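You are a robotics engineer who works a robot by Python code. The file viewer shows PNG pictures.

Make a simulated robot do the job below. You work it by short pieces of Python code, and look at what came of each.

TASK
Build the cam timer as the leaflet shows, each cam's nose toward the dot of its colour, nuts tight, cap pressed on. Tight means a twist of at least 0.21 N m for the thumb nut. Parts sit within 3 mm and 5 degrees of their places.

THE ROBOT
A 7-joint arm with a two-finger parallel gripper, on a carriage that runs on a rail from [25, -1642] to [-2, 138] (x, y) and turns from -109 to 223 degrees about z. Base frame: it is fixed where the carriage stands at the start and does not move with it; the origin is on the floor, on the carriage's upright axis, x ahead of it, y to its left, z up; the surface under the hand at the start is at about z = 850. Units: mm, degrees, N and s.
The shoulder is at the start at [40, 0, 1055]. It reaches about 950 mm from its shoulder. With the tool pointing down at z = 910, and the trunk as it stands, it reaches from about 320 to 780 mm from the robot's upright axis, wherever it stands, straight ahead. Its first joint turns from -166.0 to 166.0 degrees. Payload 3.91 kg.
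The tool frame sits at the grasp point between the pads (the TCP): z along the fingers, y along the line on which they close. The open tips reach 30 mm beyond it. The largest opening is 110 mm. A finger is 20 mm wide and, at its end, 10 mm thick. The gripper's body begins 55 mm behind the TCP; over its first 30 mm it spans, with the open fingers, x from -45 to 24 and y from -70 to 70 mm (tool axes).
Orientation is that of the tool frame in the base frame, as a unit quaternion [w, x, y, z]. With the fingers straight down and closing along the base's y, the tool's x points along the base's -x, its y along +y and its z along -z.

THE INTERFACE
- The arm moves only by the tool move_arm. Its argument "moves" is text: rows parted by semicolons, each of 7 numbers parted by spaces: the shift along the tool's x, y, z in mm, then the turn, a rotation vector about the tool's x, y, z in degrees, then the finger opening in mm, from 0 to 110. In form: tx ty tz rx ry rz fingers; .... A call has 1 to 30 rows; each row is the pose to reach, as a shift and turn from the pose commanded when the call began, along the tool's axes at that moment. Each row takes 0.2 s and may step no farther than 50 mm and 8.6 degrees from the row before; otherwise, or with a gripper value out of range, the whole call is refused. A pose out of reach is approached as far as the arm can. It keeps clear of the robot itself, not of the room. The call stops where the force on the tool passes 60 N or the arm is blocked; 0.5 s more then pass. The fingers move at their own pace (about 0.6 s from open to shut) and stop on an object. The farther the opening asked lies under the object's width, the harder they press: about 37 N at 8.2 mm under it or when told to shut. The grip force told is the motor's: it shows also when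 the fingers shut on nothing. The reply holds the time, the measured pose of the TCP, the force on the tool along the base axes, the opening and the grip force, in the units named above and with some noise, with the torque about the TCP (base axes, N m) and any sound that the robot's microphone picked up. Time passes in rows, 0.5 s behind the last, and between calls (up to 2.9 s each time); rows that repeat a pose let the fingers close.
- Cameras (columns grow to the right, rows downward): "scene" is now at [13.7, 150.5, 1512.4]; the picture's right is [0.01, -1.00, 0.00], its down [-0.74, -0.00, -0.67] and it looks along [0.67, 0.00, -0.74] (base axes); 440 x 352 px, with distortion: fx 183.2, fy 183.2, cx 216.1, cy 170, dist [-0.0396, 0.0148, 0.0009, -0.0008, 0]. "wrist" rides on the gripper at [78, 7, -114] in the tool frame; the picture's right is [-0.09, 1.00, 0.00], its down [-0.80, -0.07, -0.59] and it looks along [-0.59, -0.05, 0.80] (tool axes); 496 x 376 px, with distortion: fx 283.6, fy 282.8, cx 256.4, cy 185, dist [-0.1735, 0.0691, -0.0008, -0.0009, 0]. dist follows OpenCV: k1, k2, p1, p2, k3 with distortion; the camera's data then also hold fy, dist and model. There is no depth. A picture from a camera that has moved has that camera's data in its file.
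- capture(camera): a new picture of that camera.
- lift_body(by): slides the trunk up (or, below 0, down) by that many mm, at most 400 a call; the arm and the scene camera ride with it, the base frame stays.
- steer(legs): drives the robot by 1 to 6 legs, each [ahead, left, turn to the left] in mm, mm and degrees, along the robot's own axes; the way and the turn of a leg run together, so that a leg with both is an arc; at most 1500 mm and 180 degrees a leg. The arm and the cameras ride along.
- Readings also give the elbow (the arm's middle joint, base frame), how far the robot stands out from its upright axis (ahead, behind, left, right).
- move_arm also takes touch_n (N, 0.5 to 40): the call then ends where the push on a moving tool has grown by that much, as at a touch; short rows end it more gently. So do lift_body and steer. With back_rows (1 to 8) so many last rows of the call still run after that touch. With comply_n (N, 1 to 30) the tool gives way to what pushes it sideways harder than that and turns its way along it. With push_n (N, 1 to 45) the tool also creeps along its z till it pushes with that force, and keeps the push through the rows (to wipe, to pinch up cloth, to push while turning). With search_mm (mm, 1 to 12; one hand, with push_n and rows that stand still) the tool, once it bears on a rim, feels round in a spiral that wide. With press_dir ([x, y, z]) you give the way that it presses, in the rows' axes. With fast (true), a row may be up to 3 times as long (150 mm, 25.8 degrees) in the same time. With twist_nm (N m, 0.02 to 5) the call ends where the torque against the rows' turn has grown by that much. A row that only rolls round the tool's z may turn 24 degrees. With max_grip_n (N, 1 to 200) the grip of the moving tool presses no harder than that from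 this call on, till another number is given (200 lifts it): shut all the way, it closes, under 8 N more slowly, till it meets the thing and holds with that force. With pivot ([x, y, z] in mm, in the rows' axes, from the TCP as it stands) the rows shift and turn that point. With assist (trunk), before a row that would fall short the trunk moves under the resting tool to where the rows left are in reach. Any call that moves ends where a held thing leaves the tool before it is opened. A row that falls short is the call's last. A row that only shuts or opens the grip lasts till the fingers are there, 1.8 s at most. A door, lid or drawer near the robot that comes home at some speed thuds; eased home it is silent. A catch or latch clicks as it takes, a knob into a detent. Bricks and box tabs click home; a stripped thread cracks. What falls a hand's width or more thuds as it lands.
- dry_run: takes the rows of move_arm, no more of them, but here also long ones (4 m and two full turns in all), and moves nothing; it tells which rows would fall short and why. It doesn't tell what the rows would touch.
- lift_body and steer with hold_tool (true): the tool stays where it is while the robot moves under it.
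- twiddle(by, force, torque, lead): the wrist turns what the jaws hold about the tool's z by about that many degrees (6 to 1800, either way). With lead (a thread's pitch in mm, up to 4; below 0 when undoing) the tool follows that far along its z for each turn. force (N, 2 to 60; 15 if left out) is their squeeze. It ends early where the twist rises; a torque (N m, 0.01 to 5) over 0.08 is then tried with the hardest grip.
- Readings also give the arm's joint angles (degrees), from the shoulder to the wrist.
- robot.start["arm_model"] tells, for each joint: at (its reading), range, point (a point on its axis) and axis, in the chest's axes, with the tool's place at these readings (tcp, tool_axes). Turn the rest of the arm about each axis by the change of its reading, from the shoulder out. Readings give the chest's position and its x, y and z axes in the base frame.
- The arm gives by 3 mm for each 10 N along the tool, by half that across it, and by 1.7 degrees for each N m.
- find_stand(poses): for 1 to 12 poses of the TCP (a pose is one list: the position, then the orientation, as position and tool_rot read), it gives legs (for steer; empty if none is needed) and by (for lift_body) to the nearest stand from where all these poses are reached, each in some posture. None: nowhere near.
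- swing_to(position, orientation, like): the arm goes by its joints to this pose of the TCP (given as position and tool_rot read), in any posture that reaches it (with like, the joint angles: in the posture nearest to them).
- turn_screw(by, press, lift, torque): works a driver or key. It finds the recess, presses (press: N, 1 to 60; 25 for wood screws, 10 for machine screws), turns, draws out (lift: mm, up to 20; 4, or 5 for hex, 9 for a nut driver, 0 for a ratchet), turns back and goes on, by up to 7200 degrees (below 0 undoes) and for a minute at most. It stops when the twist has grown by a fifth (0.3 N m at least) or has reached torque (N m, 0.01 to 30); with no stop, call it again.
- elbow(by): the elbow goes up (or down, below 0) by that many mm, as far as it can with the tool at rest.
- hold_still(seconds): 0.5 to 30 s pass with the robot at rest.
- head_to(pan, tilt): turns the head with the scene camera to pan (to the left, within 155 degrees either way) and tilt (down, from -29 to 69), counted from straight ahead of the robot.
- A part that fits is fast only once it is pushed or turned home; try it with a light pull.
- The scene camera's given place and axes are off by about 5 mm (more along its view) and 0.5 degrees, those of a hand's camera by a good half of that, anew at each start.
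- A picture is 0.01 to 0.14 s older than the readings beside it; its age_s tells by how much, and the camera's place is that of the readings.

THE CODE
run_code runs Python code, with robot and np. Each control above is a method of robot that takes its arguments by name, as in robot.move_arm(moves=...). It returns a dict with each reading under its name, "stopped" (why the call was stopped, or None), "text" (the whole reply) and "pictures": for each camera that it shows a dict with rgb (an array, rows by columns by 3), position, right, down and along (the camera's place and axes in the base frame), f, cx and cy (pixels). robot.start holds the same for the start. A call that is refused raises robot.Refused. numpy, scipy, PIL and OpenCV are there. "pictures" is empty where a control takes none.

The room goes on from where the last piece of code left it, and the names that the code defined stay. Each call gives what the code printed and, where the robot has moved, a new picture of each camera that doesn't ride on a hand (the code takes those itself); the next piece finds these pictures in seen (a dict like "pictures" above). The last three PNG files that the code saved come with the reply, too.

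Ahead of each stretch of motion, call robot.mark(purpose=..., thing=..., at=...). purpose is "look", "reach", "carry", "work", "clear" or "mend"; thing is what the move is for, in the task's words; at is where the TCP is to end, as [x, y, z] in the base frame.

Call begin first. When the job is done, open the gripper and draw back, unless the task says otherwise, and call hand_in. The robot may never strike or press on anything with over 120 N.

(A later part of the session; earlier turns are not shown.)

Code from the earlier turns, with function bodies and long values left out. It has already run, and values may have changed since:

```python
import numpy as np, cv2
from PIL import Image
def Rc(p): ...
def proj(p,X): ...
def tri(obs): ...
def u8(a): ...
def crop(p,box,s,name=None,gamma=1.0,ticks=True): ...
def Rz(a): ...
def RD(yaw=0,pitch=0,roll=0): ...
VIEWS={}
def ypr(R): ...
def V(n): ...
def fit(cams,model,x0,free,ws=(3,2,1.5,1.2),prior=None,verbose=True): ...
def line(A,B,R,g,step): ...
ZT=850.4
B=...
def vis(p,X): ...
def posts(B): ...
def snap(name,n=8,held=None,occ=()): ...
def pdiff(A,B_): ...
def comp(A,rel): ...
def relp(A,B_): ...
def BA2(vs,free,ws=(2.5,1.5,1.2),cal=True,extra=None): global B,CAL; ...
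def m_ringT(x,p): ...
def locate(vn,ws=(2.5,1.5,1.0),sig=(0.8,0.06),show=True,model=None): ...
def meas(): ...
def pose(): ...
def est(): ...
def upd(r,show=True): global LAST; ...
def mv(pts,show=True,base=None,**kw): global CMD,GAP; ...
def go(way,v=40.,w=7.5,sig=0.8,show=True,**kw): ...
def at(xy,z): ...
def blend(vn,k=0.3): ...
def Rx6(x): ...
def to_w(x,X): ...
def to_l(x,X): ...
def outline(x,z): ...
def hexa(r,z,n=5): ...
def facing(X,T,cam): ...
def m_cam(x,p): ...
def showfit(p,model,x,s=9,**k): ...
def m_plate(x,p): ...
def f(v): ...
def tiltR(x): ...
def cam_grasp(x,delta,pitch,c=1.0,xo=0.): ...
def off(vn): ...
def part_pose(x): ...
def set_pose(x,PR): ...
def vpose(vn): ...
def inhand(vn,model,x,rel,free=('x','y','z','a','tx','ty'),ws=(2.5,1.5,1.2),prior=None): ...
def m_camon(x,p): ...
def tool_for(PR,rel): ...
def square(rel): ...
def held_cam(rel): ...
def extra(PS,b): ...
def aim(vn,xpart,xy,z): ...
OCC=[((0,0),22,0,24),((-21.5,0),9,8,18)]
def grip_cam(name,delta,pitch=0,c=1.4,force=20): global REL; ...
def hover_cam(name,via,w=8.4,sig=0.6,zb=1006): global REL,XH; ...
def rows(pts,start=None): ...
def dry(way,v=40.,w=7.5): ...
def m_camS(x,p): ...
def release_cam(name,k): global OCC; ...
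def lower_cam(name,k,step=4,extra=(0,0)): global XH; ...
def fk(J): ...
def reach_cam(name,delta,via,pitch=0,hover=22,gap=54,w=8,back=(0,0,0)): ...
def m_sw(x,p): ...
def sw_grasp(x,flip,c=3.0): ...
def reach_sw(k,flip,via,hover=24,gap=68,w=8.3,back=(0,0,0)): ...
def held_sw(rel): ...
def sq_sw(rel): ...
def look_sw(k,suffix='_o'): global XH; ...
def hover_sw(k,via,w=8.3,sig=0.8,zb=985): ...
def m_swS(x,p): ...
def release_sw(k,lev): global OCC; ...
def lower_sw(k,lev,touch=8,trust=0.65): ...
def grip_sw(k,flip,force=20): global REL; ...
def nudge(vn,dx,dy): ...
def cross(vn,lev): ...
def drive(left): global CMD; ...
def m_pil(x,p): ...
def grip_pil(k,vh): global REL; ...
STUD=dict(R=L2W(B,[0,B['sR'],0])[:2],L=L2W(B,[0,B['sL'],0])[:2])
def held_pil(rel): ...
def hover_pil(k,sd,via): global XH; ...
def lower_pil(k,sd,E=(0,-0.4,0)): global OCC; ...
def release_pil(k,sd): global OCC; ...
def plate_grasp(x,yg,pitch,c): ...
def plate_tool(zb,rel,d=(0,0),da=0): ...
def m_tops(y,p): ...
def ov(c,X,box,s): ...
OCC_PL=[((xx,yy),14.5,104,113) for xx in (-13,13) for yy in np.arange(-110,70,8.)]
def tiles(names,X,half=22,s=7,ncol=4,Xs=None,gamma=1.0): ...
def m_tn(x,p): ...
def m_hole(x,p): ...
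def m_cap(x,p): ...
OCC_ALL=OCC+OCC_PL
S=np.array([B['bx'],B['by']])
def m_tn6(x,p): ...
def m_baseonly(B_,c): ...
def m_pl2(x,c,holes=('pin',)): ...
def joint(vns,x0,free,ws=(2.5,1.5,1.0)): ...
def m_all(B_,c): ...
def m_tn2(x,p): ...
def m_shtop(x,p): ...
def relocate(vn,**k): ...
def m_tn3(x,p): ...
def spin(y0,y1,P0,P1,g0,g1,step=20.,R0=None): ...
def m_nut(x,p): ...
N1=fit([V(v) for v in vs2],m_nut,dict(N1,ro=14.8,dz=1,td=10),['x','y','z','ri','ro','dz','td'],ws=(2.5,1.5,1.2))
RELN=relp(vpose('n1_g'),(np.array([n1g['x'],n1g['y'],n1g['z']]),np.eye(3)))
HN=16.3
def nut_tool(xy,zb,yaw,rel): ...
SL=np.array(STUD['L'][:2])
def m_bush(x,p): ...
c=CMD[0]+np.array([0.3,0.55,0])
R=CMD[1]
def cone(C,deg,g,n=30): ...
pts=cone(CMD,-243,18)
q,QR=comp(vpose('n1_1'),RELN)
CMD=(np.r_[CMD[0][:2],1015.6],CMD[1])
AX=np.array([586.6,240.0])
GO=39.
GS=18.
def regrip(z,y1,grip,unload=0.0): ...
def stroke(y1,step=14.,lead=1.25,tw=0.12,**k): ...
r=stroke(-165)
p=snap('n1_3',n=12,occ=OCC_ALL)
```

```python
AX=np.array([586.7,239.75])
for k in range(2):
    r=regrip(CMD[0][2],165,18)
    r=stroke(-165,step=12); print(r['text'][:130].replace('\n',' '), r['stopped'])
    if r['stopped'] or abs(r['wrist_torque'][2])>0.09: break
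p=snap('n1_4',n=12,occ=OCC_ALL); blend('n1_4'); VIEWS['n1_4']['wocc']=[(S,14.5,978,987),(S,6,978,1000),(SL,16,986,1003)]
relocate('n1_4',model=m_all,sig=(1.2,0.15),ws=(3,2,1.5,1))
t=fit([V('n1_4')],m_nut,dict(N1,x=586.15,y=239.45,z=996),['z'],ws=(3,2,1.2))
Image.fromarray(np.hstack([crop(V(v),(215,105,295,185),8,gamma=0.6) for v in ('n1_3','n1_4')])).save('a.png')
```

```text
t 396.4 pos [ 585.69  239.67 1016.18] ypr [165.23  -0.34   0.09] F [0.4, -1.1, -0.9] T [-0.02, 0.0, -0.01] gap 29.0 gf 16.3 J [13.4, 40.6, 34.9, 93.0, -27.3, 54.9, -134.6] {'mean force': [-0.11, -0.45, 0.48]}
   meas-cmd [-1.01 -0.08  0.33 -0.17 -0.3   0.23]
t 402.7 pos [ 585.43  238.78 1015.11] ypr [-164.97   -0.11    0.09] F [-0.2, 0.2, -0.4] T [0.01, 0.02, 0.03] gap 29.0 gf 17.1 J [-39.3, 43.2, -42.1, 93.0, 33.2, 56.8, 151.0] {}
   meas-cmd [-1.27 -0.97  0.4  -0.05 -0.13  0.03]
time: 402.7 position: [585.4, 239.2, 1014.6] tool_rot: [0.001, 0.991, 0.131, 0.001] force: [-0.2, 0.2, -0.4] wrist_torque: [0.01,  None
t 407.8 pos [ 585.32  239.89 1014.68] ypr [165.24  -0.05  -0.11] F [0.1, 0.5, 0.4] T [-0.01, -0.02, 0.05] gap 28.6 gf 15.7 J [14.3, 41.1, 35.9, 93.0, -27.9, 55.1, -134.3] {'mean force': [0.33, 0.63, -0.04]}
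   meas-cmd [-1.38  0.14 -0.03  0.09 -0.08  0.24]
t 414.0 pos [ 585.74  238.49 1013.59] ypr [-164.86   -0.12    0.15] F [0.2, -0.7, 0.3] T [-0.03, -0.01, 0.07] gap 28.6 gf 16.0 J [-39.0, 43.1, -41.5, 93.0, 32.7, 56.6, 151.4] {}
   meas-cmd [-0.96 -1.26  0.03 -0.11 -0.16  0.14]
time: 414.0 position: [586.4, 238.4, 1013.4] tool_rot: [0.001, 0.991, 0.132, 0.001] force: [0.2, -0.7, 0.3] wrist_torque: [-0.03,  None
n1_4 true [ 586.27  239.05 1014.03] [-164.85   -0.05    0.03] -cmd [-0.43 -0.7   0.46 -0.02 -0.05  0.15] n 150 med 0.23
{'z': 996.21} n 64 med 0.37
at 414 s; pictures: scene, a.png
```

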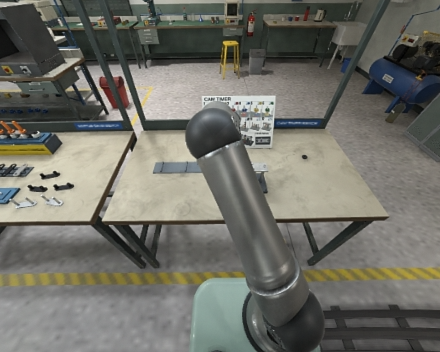

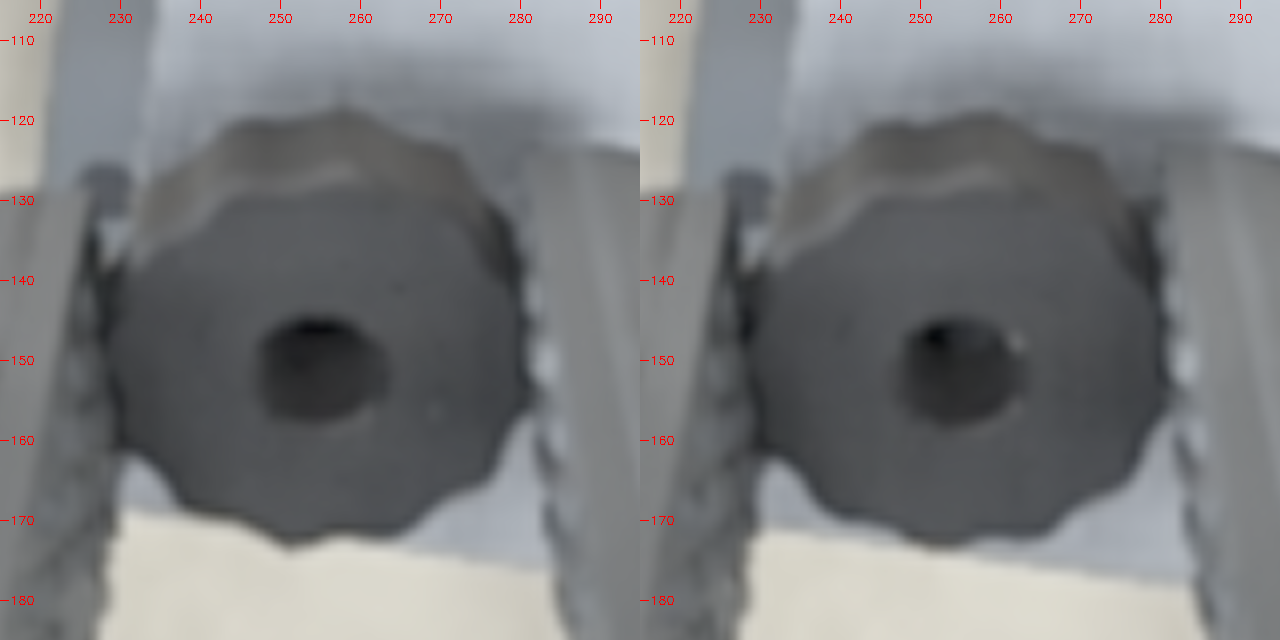

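```python
r=regrip(CMD[0][2],120,30)
r=stroke(-115,step=8.2,tw=0.15); print(r['text'][:400], r['stopped'])
def tq(n=12):
    return np.mean([robot.capture(camera='wrist').get('wrist_torque',[np.nan]*3) for _ in range(n)],0)
print(robot.capture(camera='wrist').keys())
```

```text
t 418.7 pos [ 585.44  240.01 1013.94] ypr [120.17  -0.2   -0.22] F [0.6, -0.4, -0.5] T [0.0, -0.01, 0.01] gap 28.4 gf 29.3 J [6.6, 38.3, 24.6, 93.3, -19.2, 52.4, -95.4] {'mean force': [1.12, 0.24, 0.56]}
   meas-cmd [-1.26  0.26  0.38 -0.06 -0.29  0.17]
t 424.9 pos [ 586.15  238.14 1012.71] ypr [-95.45   0.17   0.08] F [-0.1, 0.5, 1.4] T [-0.03, -0.07, -0.15] gap 28.4 gf 28.7 J [-28.7, 38.7, -25.5, 93.1, 19.6, 52.7, 91.2] {}
STOP: stopped in row 28: the torque grew by the amount asked; the commanded pose is now the measured one
   meas-cmd [-0.55 -1.61 -0.1  -0.18 -0.07 -0.71]
time: 424.9
position: [585.4, 237.9, 1013.0]
tool_rot: [0.002, 0.74, 0.672, -0.001]
force: [-0.1, 0.5, 1.4]
wrist_torque: [-0.03, -0.07, -0.15]
finger_gap: 28.4
gripper_force: 28.7
joint angles: [-28.7, 38.7, -25.5, 93.1, 19.6, 52.7, 91.2]
elbow: [278.9, 251.8, 1405.8]
joints allow a turn about the tool's z of: [110.0, -320.0]
trunk travel left (down, up): [-577.0, 13.0]
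robot x, y, heading: [-1.3 stopped in row 28: the torque grew by the amount asked; the commanded pose is now the measured one
dict_keys(['stopped', 'text', 'taken', 'pictures'])
at 425 s; pictures: scene
```

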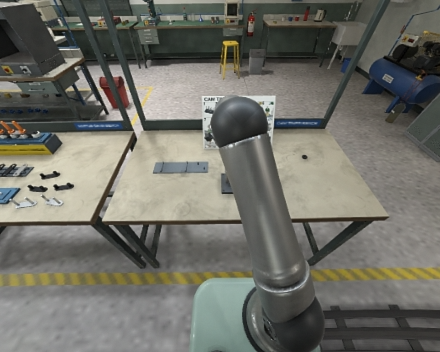

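```python
CMD=est()
def tighten(deg,step=2.):
    n=max(1,int(np.ceil(deg/step))); C=CMD
    pts=[(C[0],Rz(-deg*k/n)@C[1],GS) for k in range(1,n+1)]
    r=mv(pts,show=False); print('yaw %.2f'%ypr(est()[1])[0],'T',r['wrist_torque'],'F',r['force'],'gap',r['finger_gap'],r['stopped'],[l for l in r['text'].split('\n') if 'sound' in l or 'hear' in l]); return r
r=tighten(7)
```

```text
yaw -101.64 T [-0.02, -0.06, 0.3] F [0.2, -1.4, -0.1] gap 28.4 None []
at 426 s; pictures: scene
```

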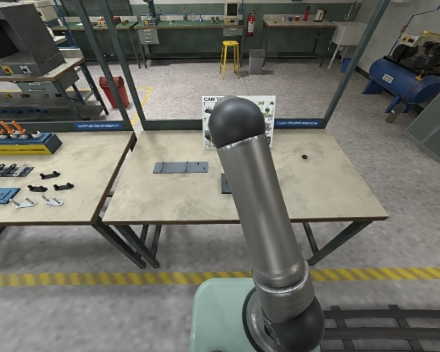

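```python
r=tighten(2.0)
```

```text
yaw -103.38 T [-0.07, -0.19, 0.34] F [-1.3, -0.9, 0.4] gap 28.4 None []
at 427 s; pictures: scene
```

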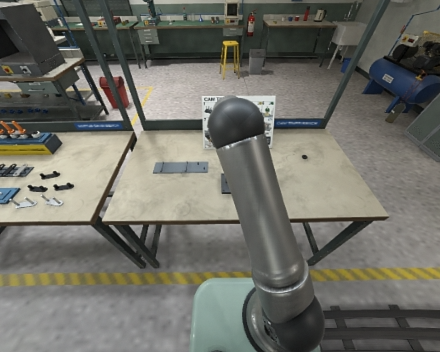

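```python
robot.mark(purpose='clear',thing='thumb nut',at=[float(CMD[0][0]),float(CMD[0][1]),1055.])
r=mv([(CMD[0],CMD[1],42),(CMD[0],CMD[1],42)])
p=snap('n1_r',n=12,occ=OCC_ALL); blend('n1_r'); VIEWS['n1_r']['wocc']=[(S,14.5,978,987),(S,6,978,1000),(SL,16,984,997)]
relocate('n1_r',model=m_all,sig=(1.5,0.3),ws=(3,2,1.5,1))
t=fit([V('n1_r')],m_nut,dict(N1,x=586.15,y=239.45,z=995.5),['z'],ws=(3,2,1.2))
Image.fromarray(u8(p['rgb'])).resize((1240,940),Image.BICUBIC).save('w.png')
ok=[]
for vn in VIEWS:
    c=V(vn); X=np.array([[768.,-218,862]]); u,v=proj(c,X)[0]
    cc=(X[0]-c['position'])@Rc(c).T
    if cc[2]>0 and np.hypot(cc[0],cc[1])/cc[2]<1.3 and vis(c,X)[0]: ok.append(vn)
print(ok)
Image.fromarray(tiles(ok[:16],(768,-218,862),half=20,s=7,gamma=0.7)).save('a.png')
```

```text
t 427.3 pos [ 585.29  238.04 1013.14] ypr [-103.93    0.07    0.1 ] F [0.6, 0.4, 0.1] T [0.01, 0.01, -0.02] gap 42.8 gf 0.0 J [-30.0, 39.1, -27.5, 93.1, 21.1, 53.1, 98.6] {'mean force': [0.07, 0.15, 0.02]}
   meas-cmd [-0.86 -0.1   0.43  0.09 -0.04  0.53]
n1_r true [ 585.82  238.01 1012.63] [-103.97    0.02    0.1 ] -cmd [-0.33 -0.13 -0.09  0.14 -0.05  0.48] n 35 med 0.22
{'z': 996.49} n 88 med 0.26
['W3', 'W8', 'W9', 'yellow_o', 'white_o', 'sw4_h', 'sw4_g', 'sw2_h', 'sw6_h']
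at 427 s; pictures: scene, w.png, a.png
```

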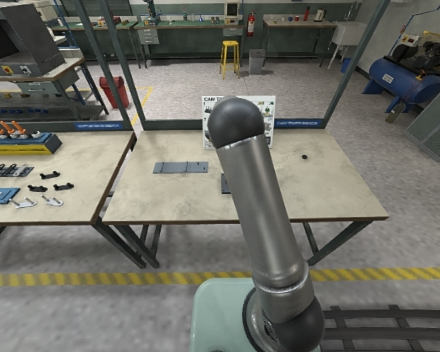

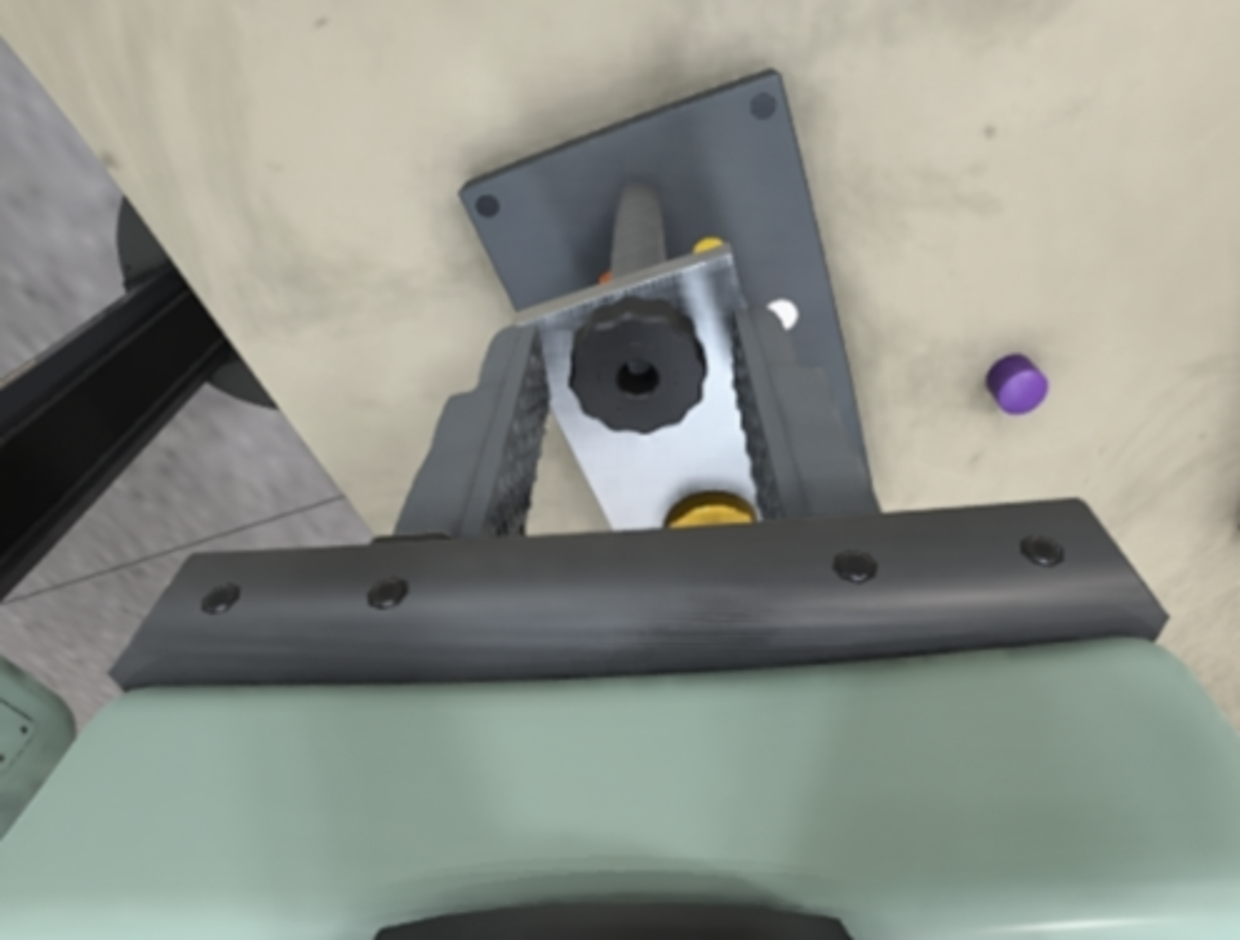

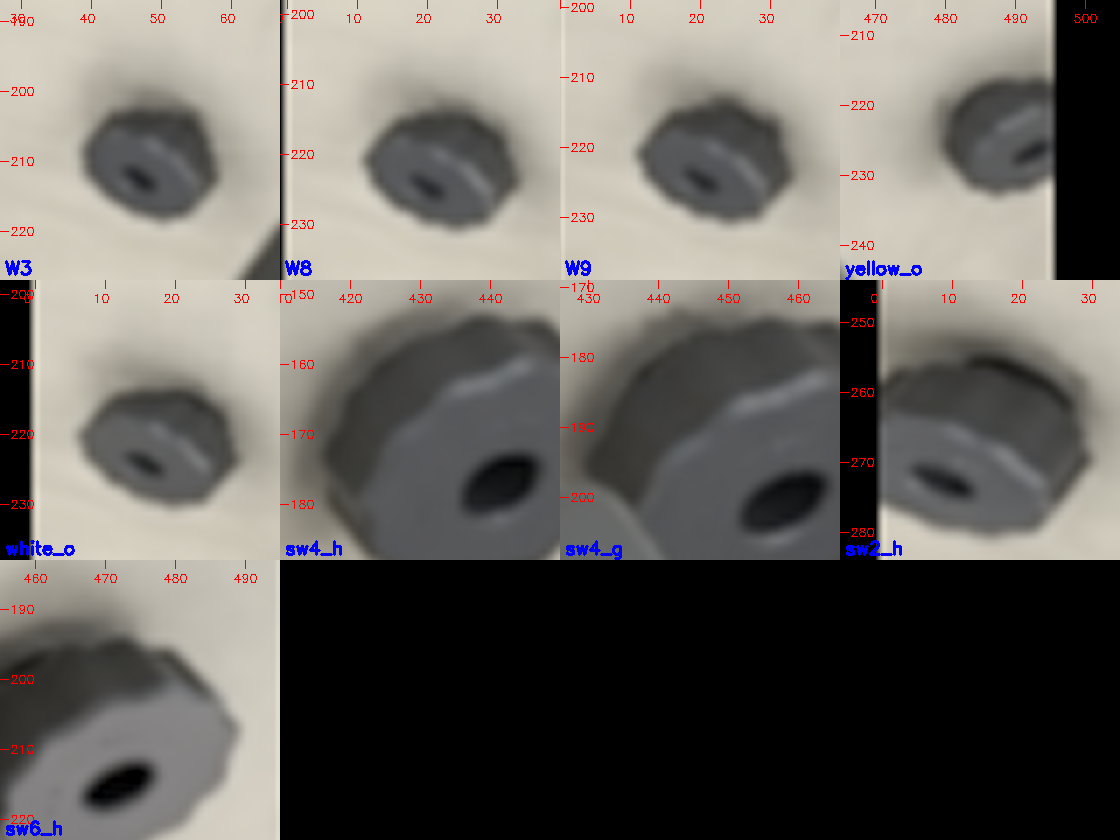

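```python
X,res=tri([(V('sw4_h'),(441.5,177)),(V('sw6_h'),(472,215)),(V('W3'),(47.5,212.5)),(V('W8'),(20.3,224.8)),(V('sw2_h'),(8.7,272.8))]); print(X,res)
N2=fit([V(v) for v in ('sw4_h','sw4_g','sw6_h','W3','W8','sw2_h')],m_nut,dict(N1,x=X[0],y=X[1]),['x','y','z'],ws=(2.5,1.5,1.2))
for cy in (-100,-130,-160,-200):
    cx=-2+(138-cy)*27/1780+40
    print(cy,[round(float(np.linalg.norm(np.array(q)-[cx,cy,1131.6])),1) for q in ((N2['x'],N2['y'],885+205),(N2['x'],N2['y'],960+205),(725.4,106.4,885+205),(725.4,106.4,990+205),(587,177.5,1050+205),(588.6,69.4,1040+205))])
print(robot.find_stand(poses=[[N2['x'],N2['y'],885,0,0,1,0],[725.4,106.4,885,0,0,1,0],[588.6,69.4,1015,0,0,1,0]])['text'])
```

```text
[ 776.9  -220.75  866.37] [array([-0.37, -0.37]), array([0.1 , 0.01]), array([0.17, 0.51]), array([-0.49,  0.03]), array([ 0.51, -0.54])]
{'x': 777.04, 'y': -221.04, 'z': 866.69} n 405 med 0.23
-100 [746.5, 746.1, 715.5, 717.1, 624.2, 583.7]
-130 [741.8, 741.3, 724.3, 725.8, 637.8, 592.7]
-160 [738.2, 737.8, 734.2, 735.7, 652.4, 603.1]
-200 [735.4, 735.0, 749.1, 750.6, 673.4, 618.9]
legs: None
by: None
at 427 s; pictures: scene
```

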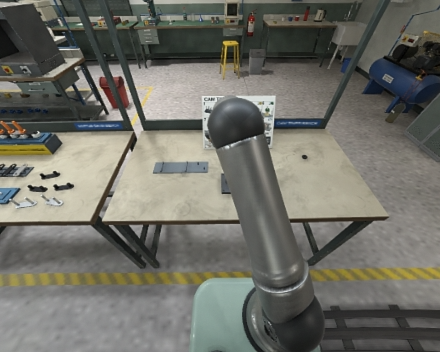

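```python
c=CMD[0]
go([(at(c,1050),CMD[1],44),([640,215,1062],RD(-65),46)])
RN=RD(-8,4); NC=np.array([N2['x'],N2['y'],ZT+11.3]); GN=NC-RN@np.array([0,0,23.]); print(GN)
robot.mark(purpose='reach',thing='thumb nut',at=[float(v) for v in GN])
drive(-250)
way=[([735,-170,990],RD(-22,3),46),(GN+[-3,0,48],RN,46),(GN+[-2,0,28],RN,46,15)]
if dry(way+[(GN,RN,46)]):
    go(way)
    p=snap('n2_h',n=10); blend('n2_h',0.1)
    n2=fit([V('n2_h')],m_nut,N2,['x','y'],ws=(6,4,2,1.2)); print(off('n2_h'))
    Image.fromarray(u8(p['rgb'])).resize((1240,940),Image.BICUBIC).save('w.png')
    Image.fromarray(tiles(['n2_h'],NC,half=40,s=10,ncol=1,gamma=0.6,Xs=lambda c:m_nut(n2,c)[0])).save('a.png')
```

```text
t 429.4 pos [ 639.1   216.13 1062.22] ypr [-64.6    0.18   0.05] F [0.8, 0.0, -0.1] T [0.01, 0.0, 0.03] gap 45.6 gf 0.0 J [-19.7, 40.8, -19.2, 78.4, 13.8, 63.1, 62.9] {}
   meas-cmd [-0.9   1.13  0.22 -0.15 -0.12  0.4 ]
[ 775.45 -220.82  884.64]
t 431.4 pos [ 643.13  -34.88 1062.45] ypr [-64.61   0.21   0.09] F [0.0, 0.1, 0.5] T [0.05, -0.03, -0.04] gap 45.6 gf 0.1 J [-19.7, 40.7, -19.3, 78.5, 13.8, 63.0, 63.0] {}
chest [  -1.65  139.08 1131.6 ] [   1.3 -113.2 1131.4] [[1.0, -0.0027, -0.0001], [0.0027, 1.0, 0.0001], [0.0001, -0.0001, 1.0]] None
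dyaw 0.08021315095341641 meas-cmd [ 0.29  1.5   0.45 -0.15 -0.17  0.31]
every row is in reach
t 434.4 pos [ 774.75 -218.56  913.72] ypr [-7.5   4.01  0.05] F [0.3, -0.8, 0.2] T [-0.02, 0.02, 0.03] gap 45.6 gf 0.0 J [6.3, 73.6, -5.5, 36.2, 5.7, 66.4, -2.5] {}
   meas-cmd [ 1.3   2.26  1.07  0.05 -0.02  0.5 ]
{'x': 776.46, 'y': -221.58} n 96 med 0.26
[-1.17 -2.04 -0.97]
at 434 s; pictures: scene, w.png, a.png
```

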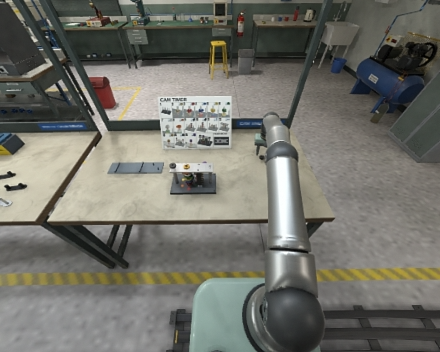

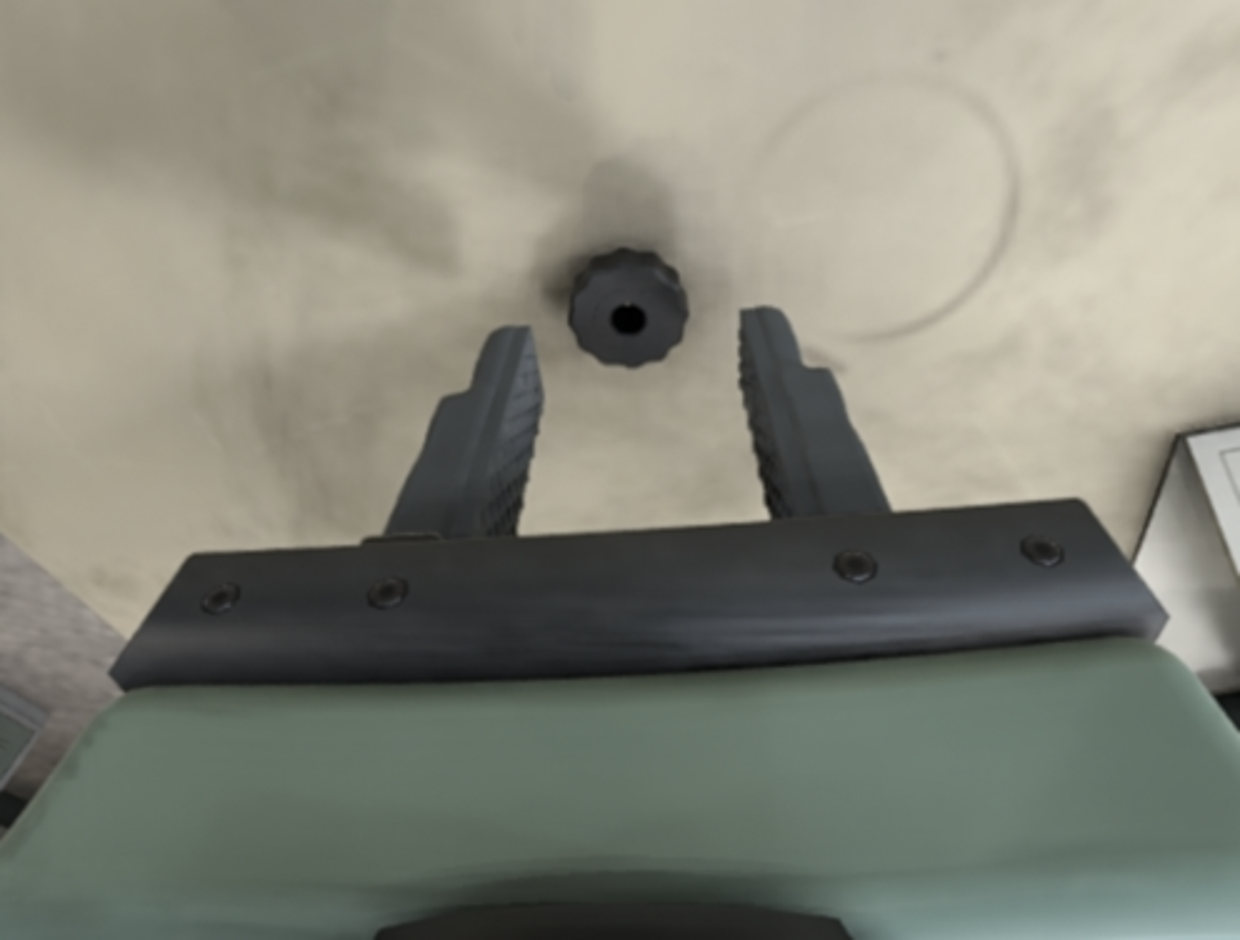

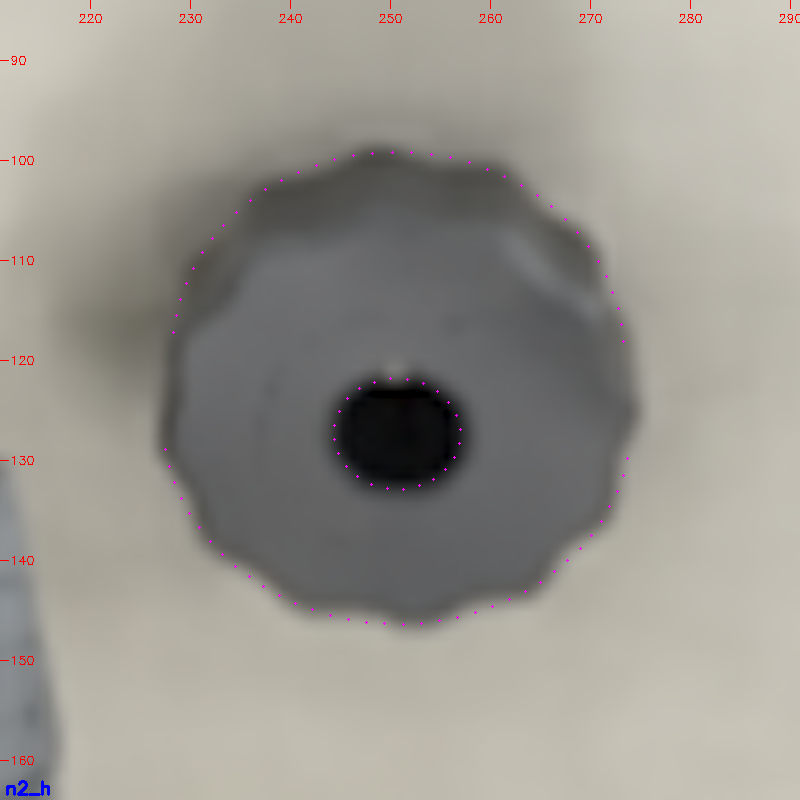

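```python
RN=RD(6,4); NC=np.array([n2['x'],n2['y'],ZT+11.3]); T=NC-RN@np.array([0,0,23.])+off('n2_h')
r=go([(T+[-0.3,0,8],RN,42,12),(T,RN,40,6)],touch_n=5)
if not r['stopped']:
    r=mv([(T,RN,33),(T,RN,18),(T,RN,18)],max_grip_n=30)
p=snap('n2_g',n=10); blend('n2_g',0.1)
n2g=fit([V('n2_g')],m_nut,n2,['x','y'],ws=(3,2,1.2)); P,R=vpose('n2_g'); print(R.T@(np.array([n2g['x'],n2g['y'],n2g['z']])-P))
Image.fromarray(np.hstack([crop(V(v),(215,105,295,185),8,gamma=0.6) for v in ('n1_g','n2_g')])).save('a.png')
```

```text
t 436.3 pos [ 775.43 -222.85  885.1 ] ypr [ 6.09  3.97 -0.02] F [-0.1, -0.3, -0.2] T [0.0, 0.01, 0.0] gap 39.7 gf 0.1 J [7.7, 76.5, -2.8, 34.5, 4.2, 65.2, -16.2] {}
   meas-cmd [ 1.73  0.94  1.43 -0.02  0.03  0.09]
t 437.5 pos [ 775.42 -222.94  884.85] ypr [ 6.09  3.97 -0.01] F [-0.8, 0.0, 0.3] T [0.01, 0.0, -0.02] gap 28.4 gf 29.2 J [7.7, 76.6, -2.8, 34.5, 4.2, 65.2, -16.2] {'mean force': [-0.07, 0.01, 0.31]}
   meas-cmd [ 1.72  0.85  1.17 -0.02  0.03  0.09]
{'x': 776.85, 'y': -222.91} n 62 med 0.35
[-0.35 -0.06 18.11]
at 438 s; pictures: scene, a.png
```

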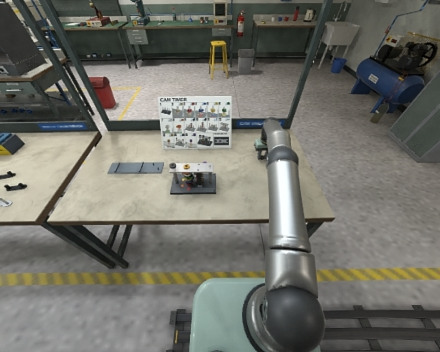

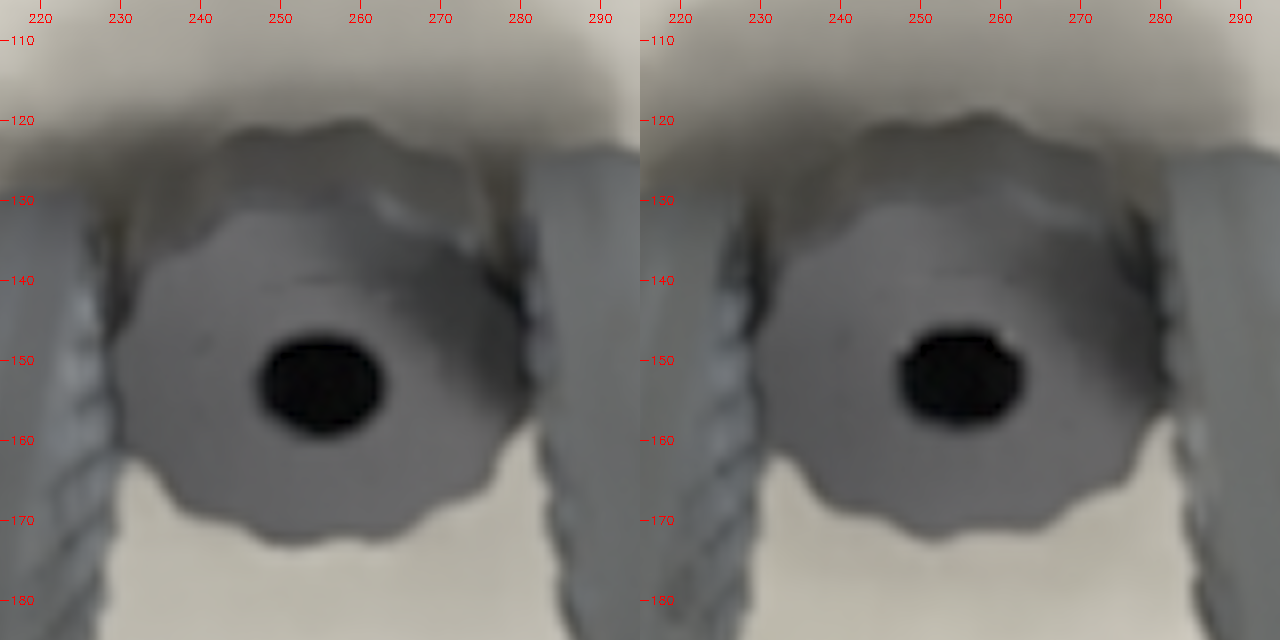

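```python
RELN=relp(vpose('n2_g'),(np.array([n2g['x'],n2g['y'],n2g['z']]),Rz(6)))
CMD=(CMD[0]+[1.0,0,0],CMD[1])
SR=np.array(STUD['R'][:2]); YN=125
H,HR=nut_tool(SR,994,YN,RELN); print(H,ypr(HR))
c=CMD[0]
way=[(c+[-2,0,25],RN,18,20),([720,-140,975],RD(35,4),18),([640,-10,1046],RD(85,4),18),(H+[6,-10,20],RD(119,4),18),(H+[0,0,10],HR,18,20),(H,HR,18,8)]
if dry(way):
    robot.mark(purpose='carry',thing='thumb nut',at=[float(v) for v in H-[0,0,10]])
    go(way)
    OCC_ALL=OCC+OCC_PL+[((0,B['sL']),16,113,130)]
    p=snap('n2_o',n=12,occ=OCC_ALL); blend('n2_o',0.1)
    VIEWS['n2_o']['wocc']=[(S,14.5,978,987),(S,6,978,1000),(SL,16,984,997),(SR,16,1000,1012),(SR,9,993,1001)]
    relocate('n2_o',model=m_all,sig=(2,0.15),ws=(4,3,2,1.5,1))
    P,R=vpose('n2_o'); q,QR=comp((P,R),RELN); print('nut',q,QR[:,2])
    n2o=fit([V('n2_o')],m_nut,dict(N1,x=q[0],y=q[1],z=q[2]),['x','y'],ws=(2,1.2))
    def ovall(vn,box=(0,0,496,240),s=2.5,name='f.png'):
        X,T,m=m_all(B,V(vn)); im=crop(V(vn),box,s)
        for (u,v) in proj(V(vn),X[m>0]): cv2.circle(im,(int(round((u-box[0])*s)),int(round((v-box[1])*s))),1,(255,0,255),-1)
        Image.fromarray(im).save(name)
    ovall('n2_o',(100,0,420,225),4.5)
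```

```text
[ 589.46   68.06 1028.34] [125.08   3.97  -0.01]
every row is in reach
t 441.9 pos [ 588.27   68.44 1028.72] ypr [125.37   3.62  -0.04] F [-0.9, -0.6, -0.6] T [0.02, -0.02, -0.03] gap 28.4 gf 28.7 J [0.2, 40.5, 26.3, 87.1, -15.8, 57.4, -96.2] {}
   meas-cmd [-1.19  0.39  0.38 -0.27 -0.22  0.28]
n2_o true [ 587.51   68.61 1027.63] [125.36   3.79  -0.03] -cmd [-1.95  0.56 -0.71 -0.14 -0.12  0.28] n 95 med 0.26
nut [ 586.67   69.91 1009.58] [-0.  0.  1.]
{'x': 586.78, 'y': 69.73} n 58 med 0.27
at 442 s; pictures: scene, f.png
```

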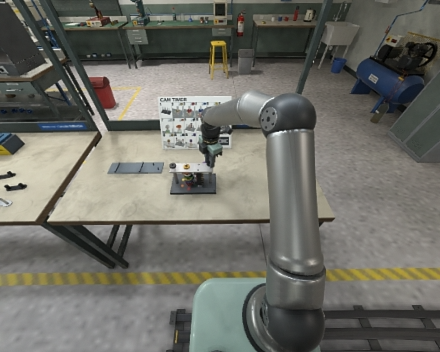

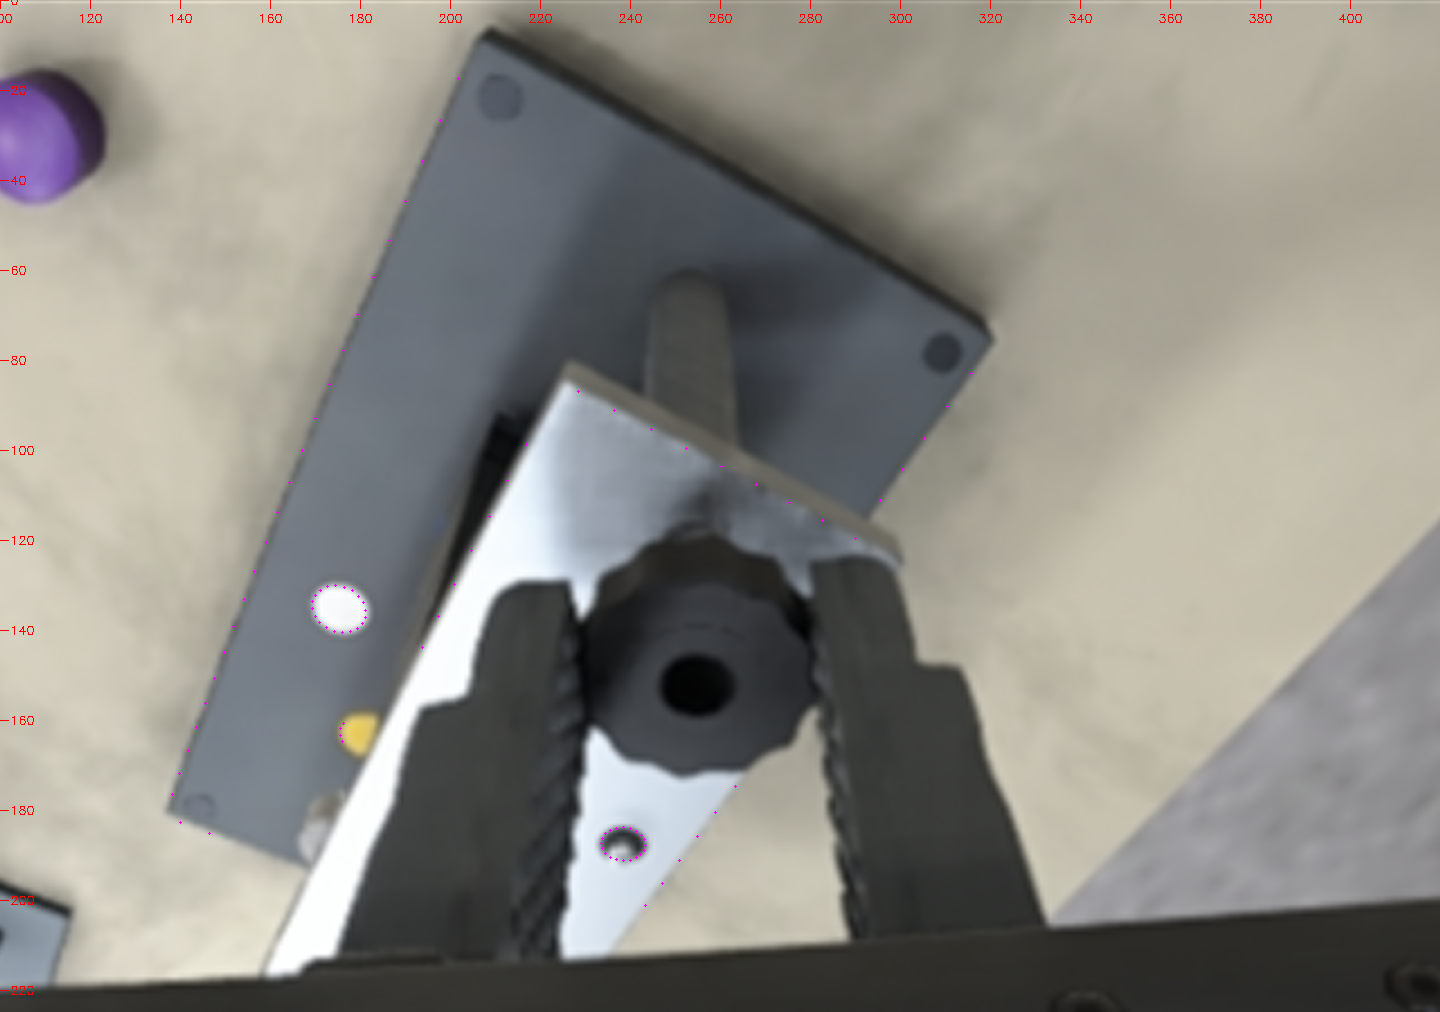

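```python
stR=fit([V('tn_2'),V('pl_r')],lambda x,p:(lambda X,T,m:(X,T,m*vis(p,X)))(*m_shtop(x,p)),dict(x=588.4,y=69.4,z=987.5,r=3.3),['x','y','r'],ws=(2,1.2))
tgt=(np.array([stR['x'],stR['y']])+np.array([588.4,69.4]))/2; d=tgt-np.array([586.75,69.8]); print(tgt,d)
assert np.linalg.norm(d)<2.5
c=CMD[0]+np.r_[d,0]; R=CMD[1]
pts=line(CMD[0],c+[0,0,-3],R,18,1.3)+line(c+[0,0,-3],c+[0,0,-14],R,18,0.8)
r=mv(pts,touch_n=5)
p=snap('n2_d',n=12,occ=OCC_ALL); blend('n2_d',0.1); VIEWS['n2_d']['wocc']=[(S,14.5,978,987),(S,6,978,1000),(SL,16,984,997),(SR,16,988,1006)]
relocate('n2_d',model=m_all,sig=(2,0.15),ws=(3,2,1.5,1))
q,QR=comp(vpose('n2_d'),RELN); print('nut',q,q[2]-HN)
Image.fromarray(np.hstack([crop(V(v),(215,105,295,185),8,gamma=0.6) for v in ('n2_o','n2_d')])).save('a.png')
```

```text
{'x': 588.69, 'y': 68.93, 'r': 3.49} n 30 med 0.31
[588.55  69.16] [ 1.8  -0.64]
t 445.3 pos [ 589.23   68.18 1019.4 ] ypr [125.29   3.46  -0.01] F [0.2, -2.4, 0.5] T [-0.05, 0.03, 0.02] gap 28.4 gf 29.4 J [0.0, 41.5, 26.0, 87.0, -16.2, 56.6, -96.1] {}
STOP: stopped in row 14: the force on the tool changed by as much as was asked; the commanded pose now lies on the row's line, as far along as the tool got
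   meas-cmd [-2.03  0.76 -0.   -0.42 -0.29  0.21]
n2_d true [ 588.98   68.13 1018.  ] [125.27   3.66  -0.05] -cmd [-2.27  0.71 -1.4  -0.23 -0.21  0.19] n 83 med 0.20
nut [588.17  69.4  999.95] 983.6504388924114
at 445 s; pictures: scene, a.png
```

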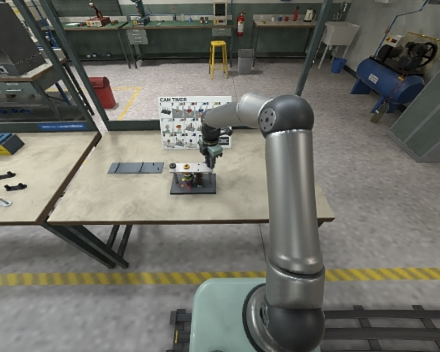

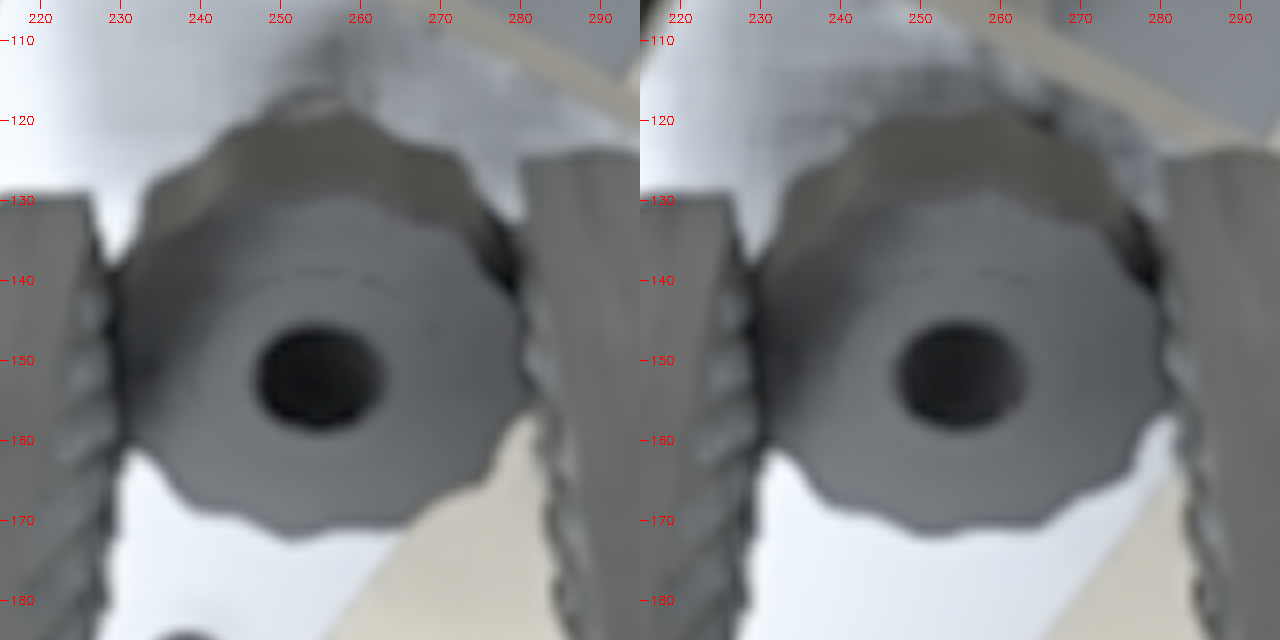

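```python
robot.mark(purpose='work',thing='thumb nut',at=[float(SR[0]),float(SR[1]),1013.])
pts=cone((CMD[0]+[0,-0.3,0],CMD[1]),-243,18)
r=mv(pts,push_n=5,twist_nm=0.2)
p=snap('n2_1',n=12,occ=OCC_ALL); blend('n2_1',0.1); WO=[(S,14.5,978,987),(S,6,978,1000),(SL,16,984,997),(SR,16,984,1003)]; VIEWS['n2_1']['wocc']=WO
relocate('n2_1',model=m_all,sig=(2.5,0.2),ws=(3,2,1.5,1))
q,QR=comp(vpose('n2_1'),RELN); print('nut',q,q[2]-HN,'cmd nut',comp(CMD,RELN)[0])
Image.fromarray(np.hstack([crop(V(v),(215,105,295,185),8,gamma=0.6) for v in ('n2_d','n2_1')])).save('a.png')
Image.fromarray(u8(p['rgb'])).resize((1240,940),Image.BICUBIC).save('w.png')
```

```text
t 451.6 pos [ 589.12   71.02 1018.14] ypr [-117.62    4.23    0.12] F [-0.9, -1.9, 5.2] T [-0.05, 0.02, 0.03] gap 28.4 gf 28.8 J [-41.7, 44.6, -34.0, 85.0, 23.0, 60.8, 120.7] {}
   meas-cmd [-2.07  1.17 -1.26 -0.29  0.    0.31]
n2_1 true [ 588.88   70.12 1017.22] [-117.62    4.15    0.04] -cmd [-2.31  0.26 -2.18 -0.18  0.04  0.3 ] n 64 med 0.40
nut [588.07  68.67 999.19] 982.8856184395537 cmd nut [ 590.38   68.47 1001.36]
at 452 s; pictures: scene, a.png, w.png
```

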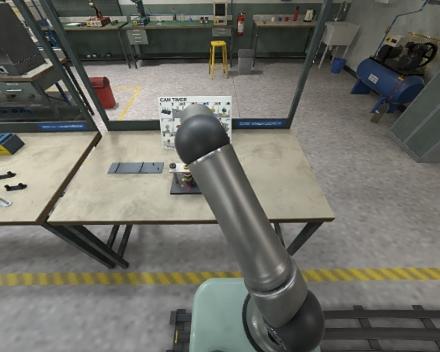

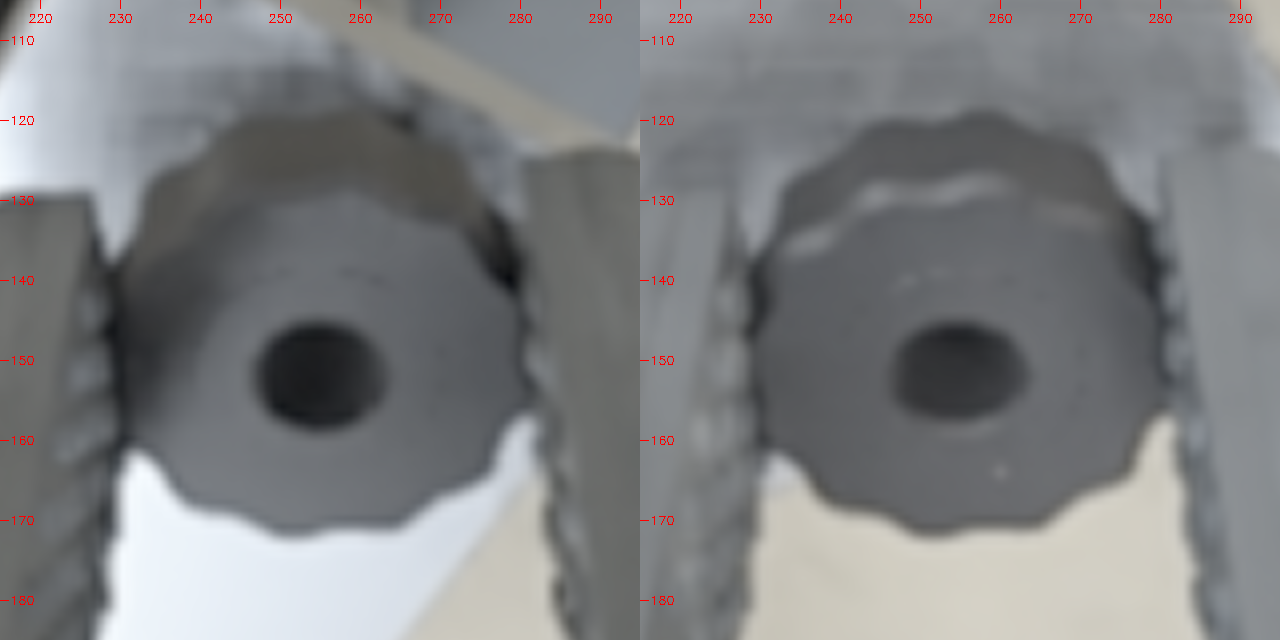

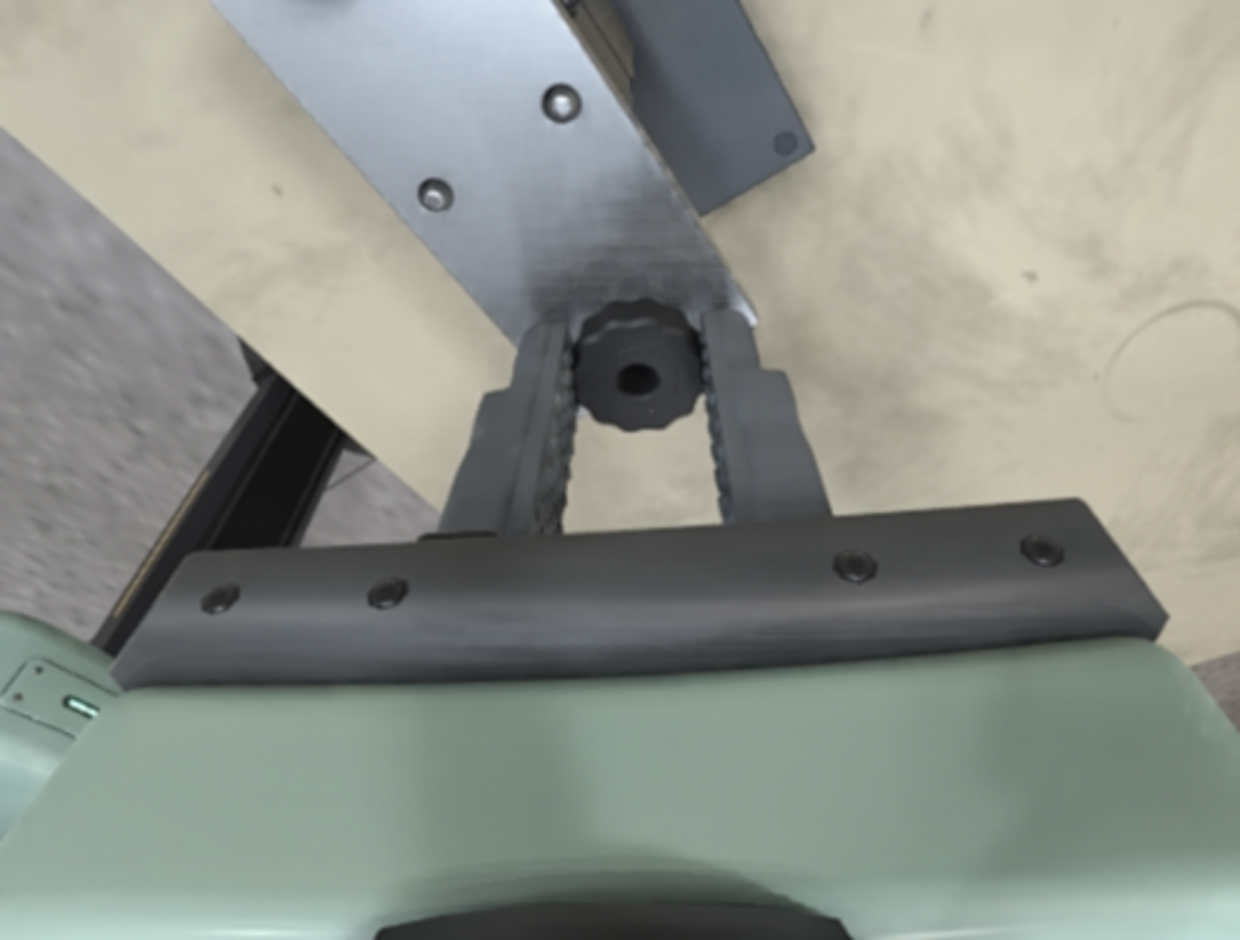

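```python
CMD=(np.r_[CMD[0][:2],1017.2],CMD[1]); AX=np.array([590.3,68.2])
for k in range(3):
    r=regrip(CMD[0][2]+(1.3 if k==0 else 0),175,18,1.5 if k==0 else 0)
    r=stroke(-155,step=14 if k<2 else 12); print('   ',r['stopped'])
    if r['stopped'] or abs(r['wrist_torque'][2])>0.1 or abs(r['force'][2])>3: break
p=snap('n2_2',n=12,occ=OCC_ALL); blend('n2_2',0.1); VIEWS['n2_2']['wocc']=WO
relocate('n2_2',model=m_all,sig=(2.5,0.2),ws=(3,2,1.5,1))
t=fit([V('n2_2')],m_nut,dict(N1,x=588.2,y=69.1,z=996),['z'],ws=(3,2,1.2))
Image.fromarray(np.hstack([crop(V(v),(215,105,295,185),8,gamma=0.6) for v in ('n2_1','n2_2')])).save('a.png')
```

```text
t 456.1 pos [ 588.93   68.51 1017.39] ypr [175.21  -0.16   0.32] F [0.4, 0.8, 0.7] T [-0.03, 0.02, -0.03] gap 28.8 gf 15.8 J [5.2, 43.6, 36.3, 88.1, -29.1, 57.9, -136.2] {'mean force': [-0.15, 0.13, 0.08]}
   meas-cmd [-1.37  0.31 -1.11 -0.33 -0.13  0.21]
t 461.5 pos [ 589.08   68.69 1016.22] ypr [-154.83    0.07    0.23] F [1.1, -0.6, 1.1] T [0.0, -0.01, 0.0] gap 28.7 gf 15.7 J [-44.9, 45.0, -40.0, 88.0, 31.9, 58.9, 150.9] {}
   meas-cmd [-1.22  0.49 -1.14 -0.23 -0.03  0.17]
    None
t 466.6 pos [ 590.19   69.12 1015.68] ypr [175.3   -0.27   0.21] F [-0.6, -1.4, 0.0] T [-0.04, 0.03, 0.01] gap 29.0 gf 16.1 J [5.0, 43.6, 35.9, 88.2, -29.0, 57.5, -136.3] {'mean force': [-0.02, 0.39, -0.17]}
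   meas-cmd [-0.11  0.92 -1.68 -0.23 -0.25  0.3 ]
t 472.0 pos [ 589.3    70.09 1014.78] ypr [-154.57   -0.03    0.18] F [0.3, -0.1, 0.2] T [0.01, -0.03, 0.02] gap 29.0 gf 16.4 J [-44.9, 45.2, -40.1, 88.1, 32.2, 58.7, 150.5] {}
   meas-cmd [-1.    1.89 -1.43 -0.15 -0.1   0.43]
    None
t 477.1 pos [ 588.04   69.3  1014.59] ypr [175.46  -0.22   0.21] F [-0.4, -2.5, 0.5] T [0.03, 0.03, 0.03] gap 28.6 gf 15.8 J [4.7, 43.5, 35.4, 88.4, -28.7, 57.2, -136.6] {'mean force': [-0.03, -2.79, 0.15]}
   meas-cmd [-2.26  1.1  -1.62 -0.23 -0.2   0.46]
t 483.4 pos [ 589.82   68.8  1013.08] ypr [-155.15    0.      0.37] F [-3.0, -2.6, 0.9] T [0.02, 0.12, 0.06] gap 28.6 gf 15.2 J [-45.2, 45.4, -40.5, 88.3, 32.4, 58.5, 151.0] {}
   meas-cmd [-0.48  0.6  -1.98 -0.34 -0.15 -0.15]
    None
n2_2 true [ 588.5    68.65 1013.15] [-155.09   -0.13    0.11] -cmd [-1.8   0.45 -1.91 -0.05 -0.17 -0.09] n 122 med 0.18
{'z': 995.57} n 57 med 0.33
at 483 s; pictures: scene, a.png
```

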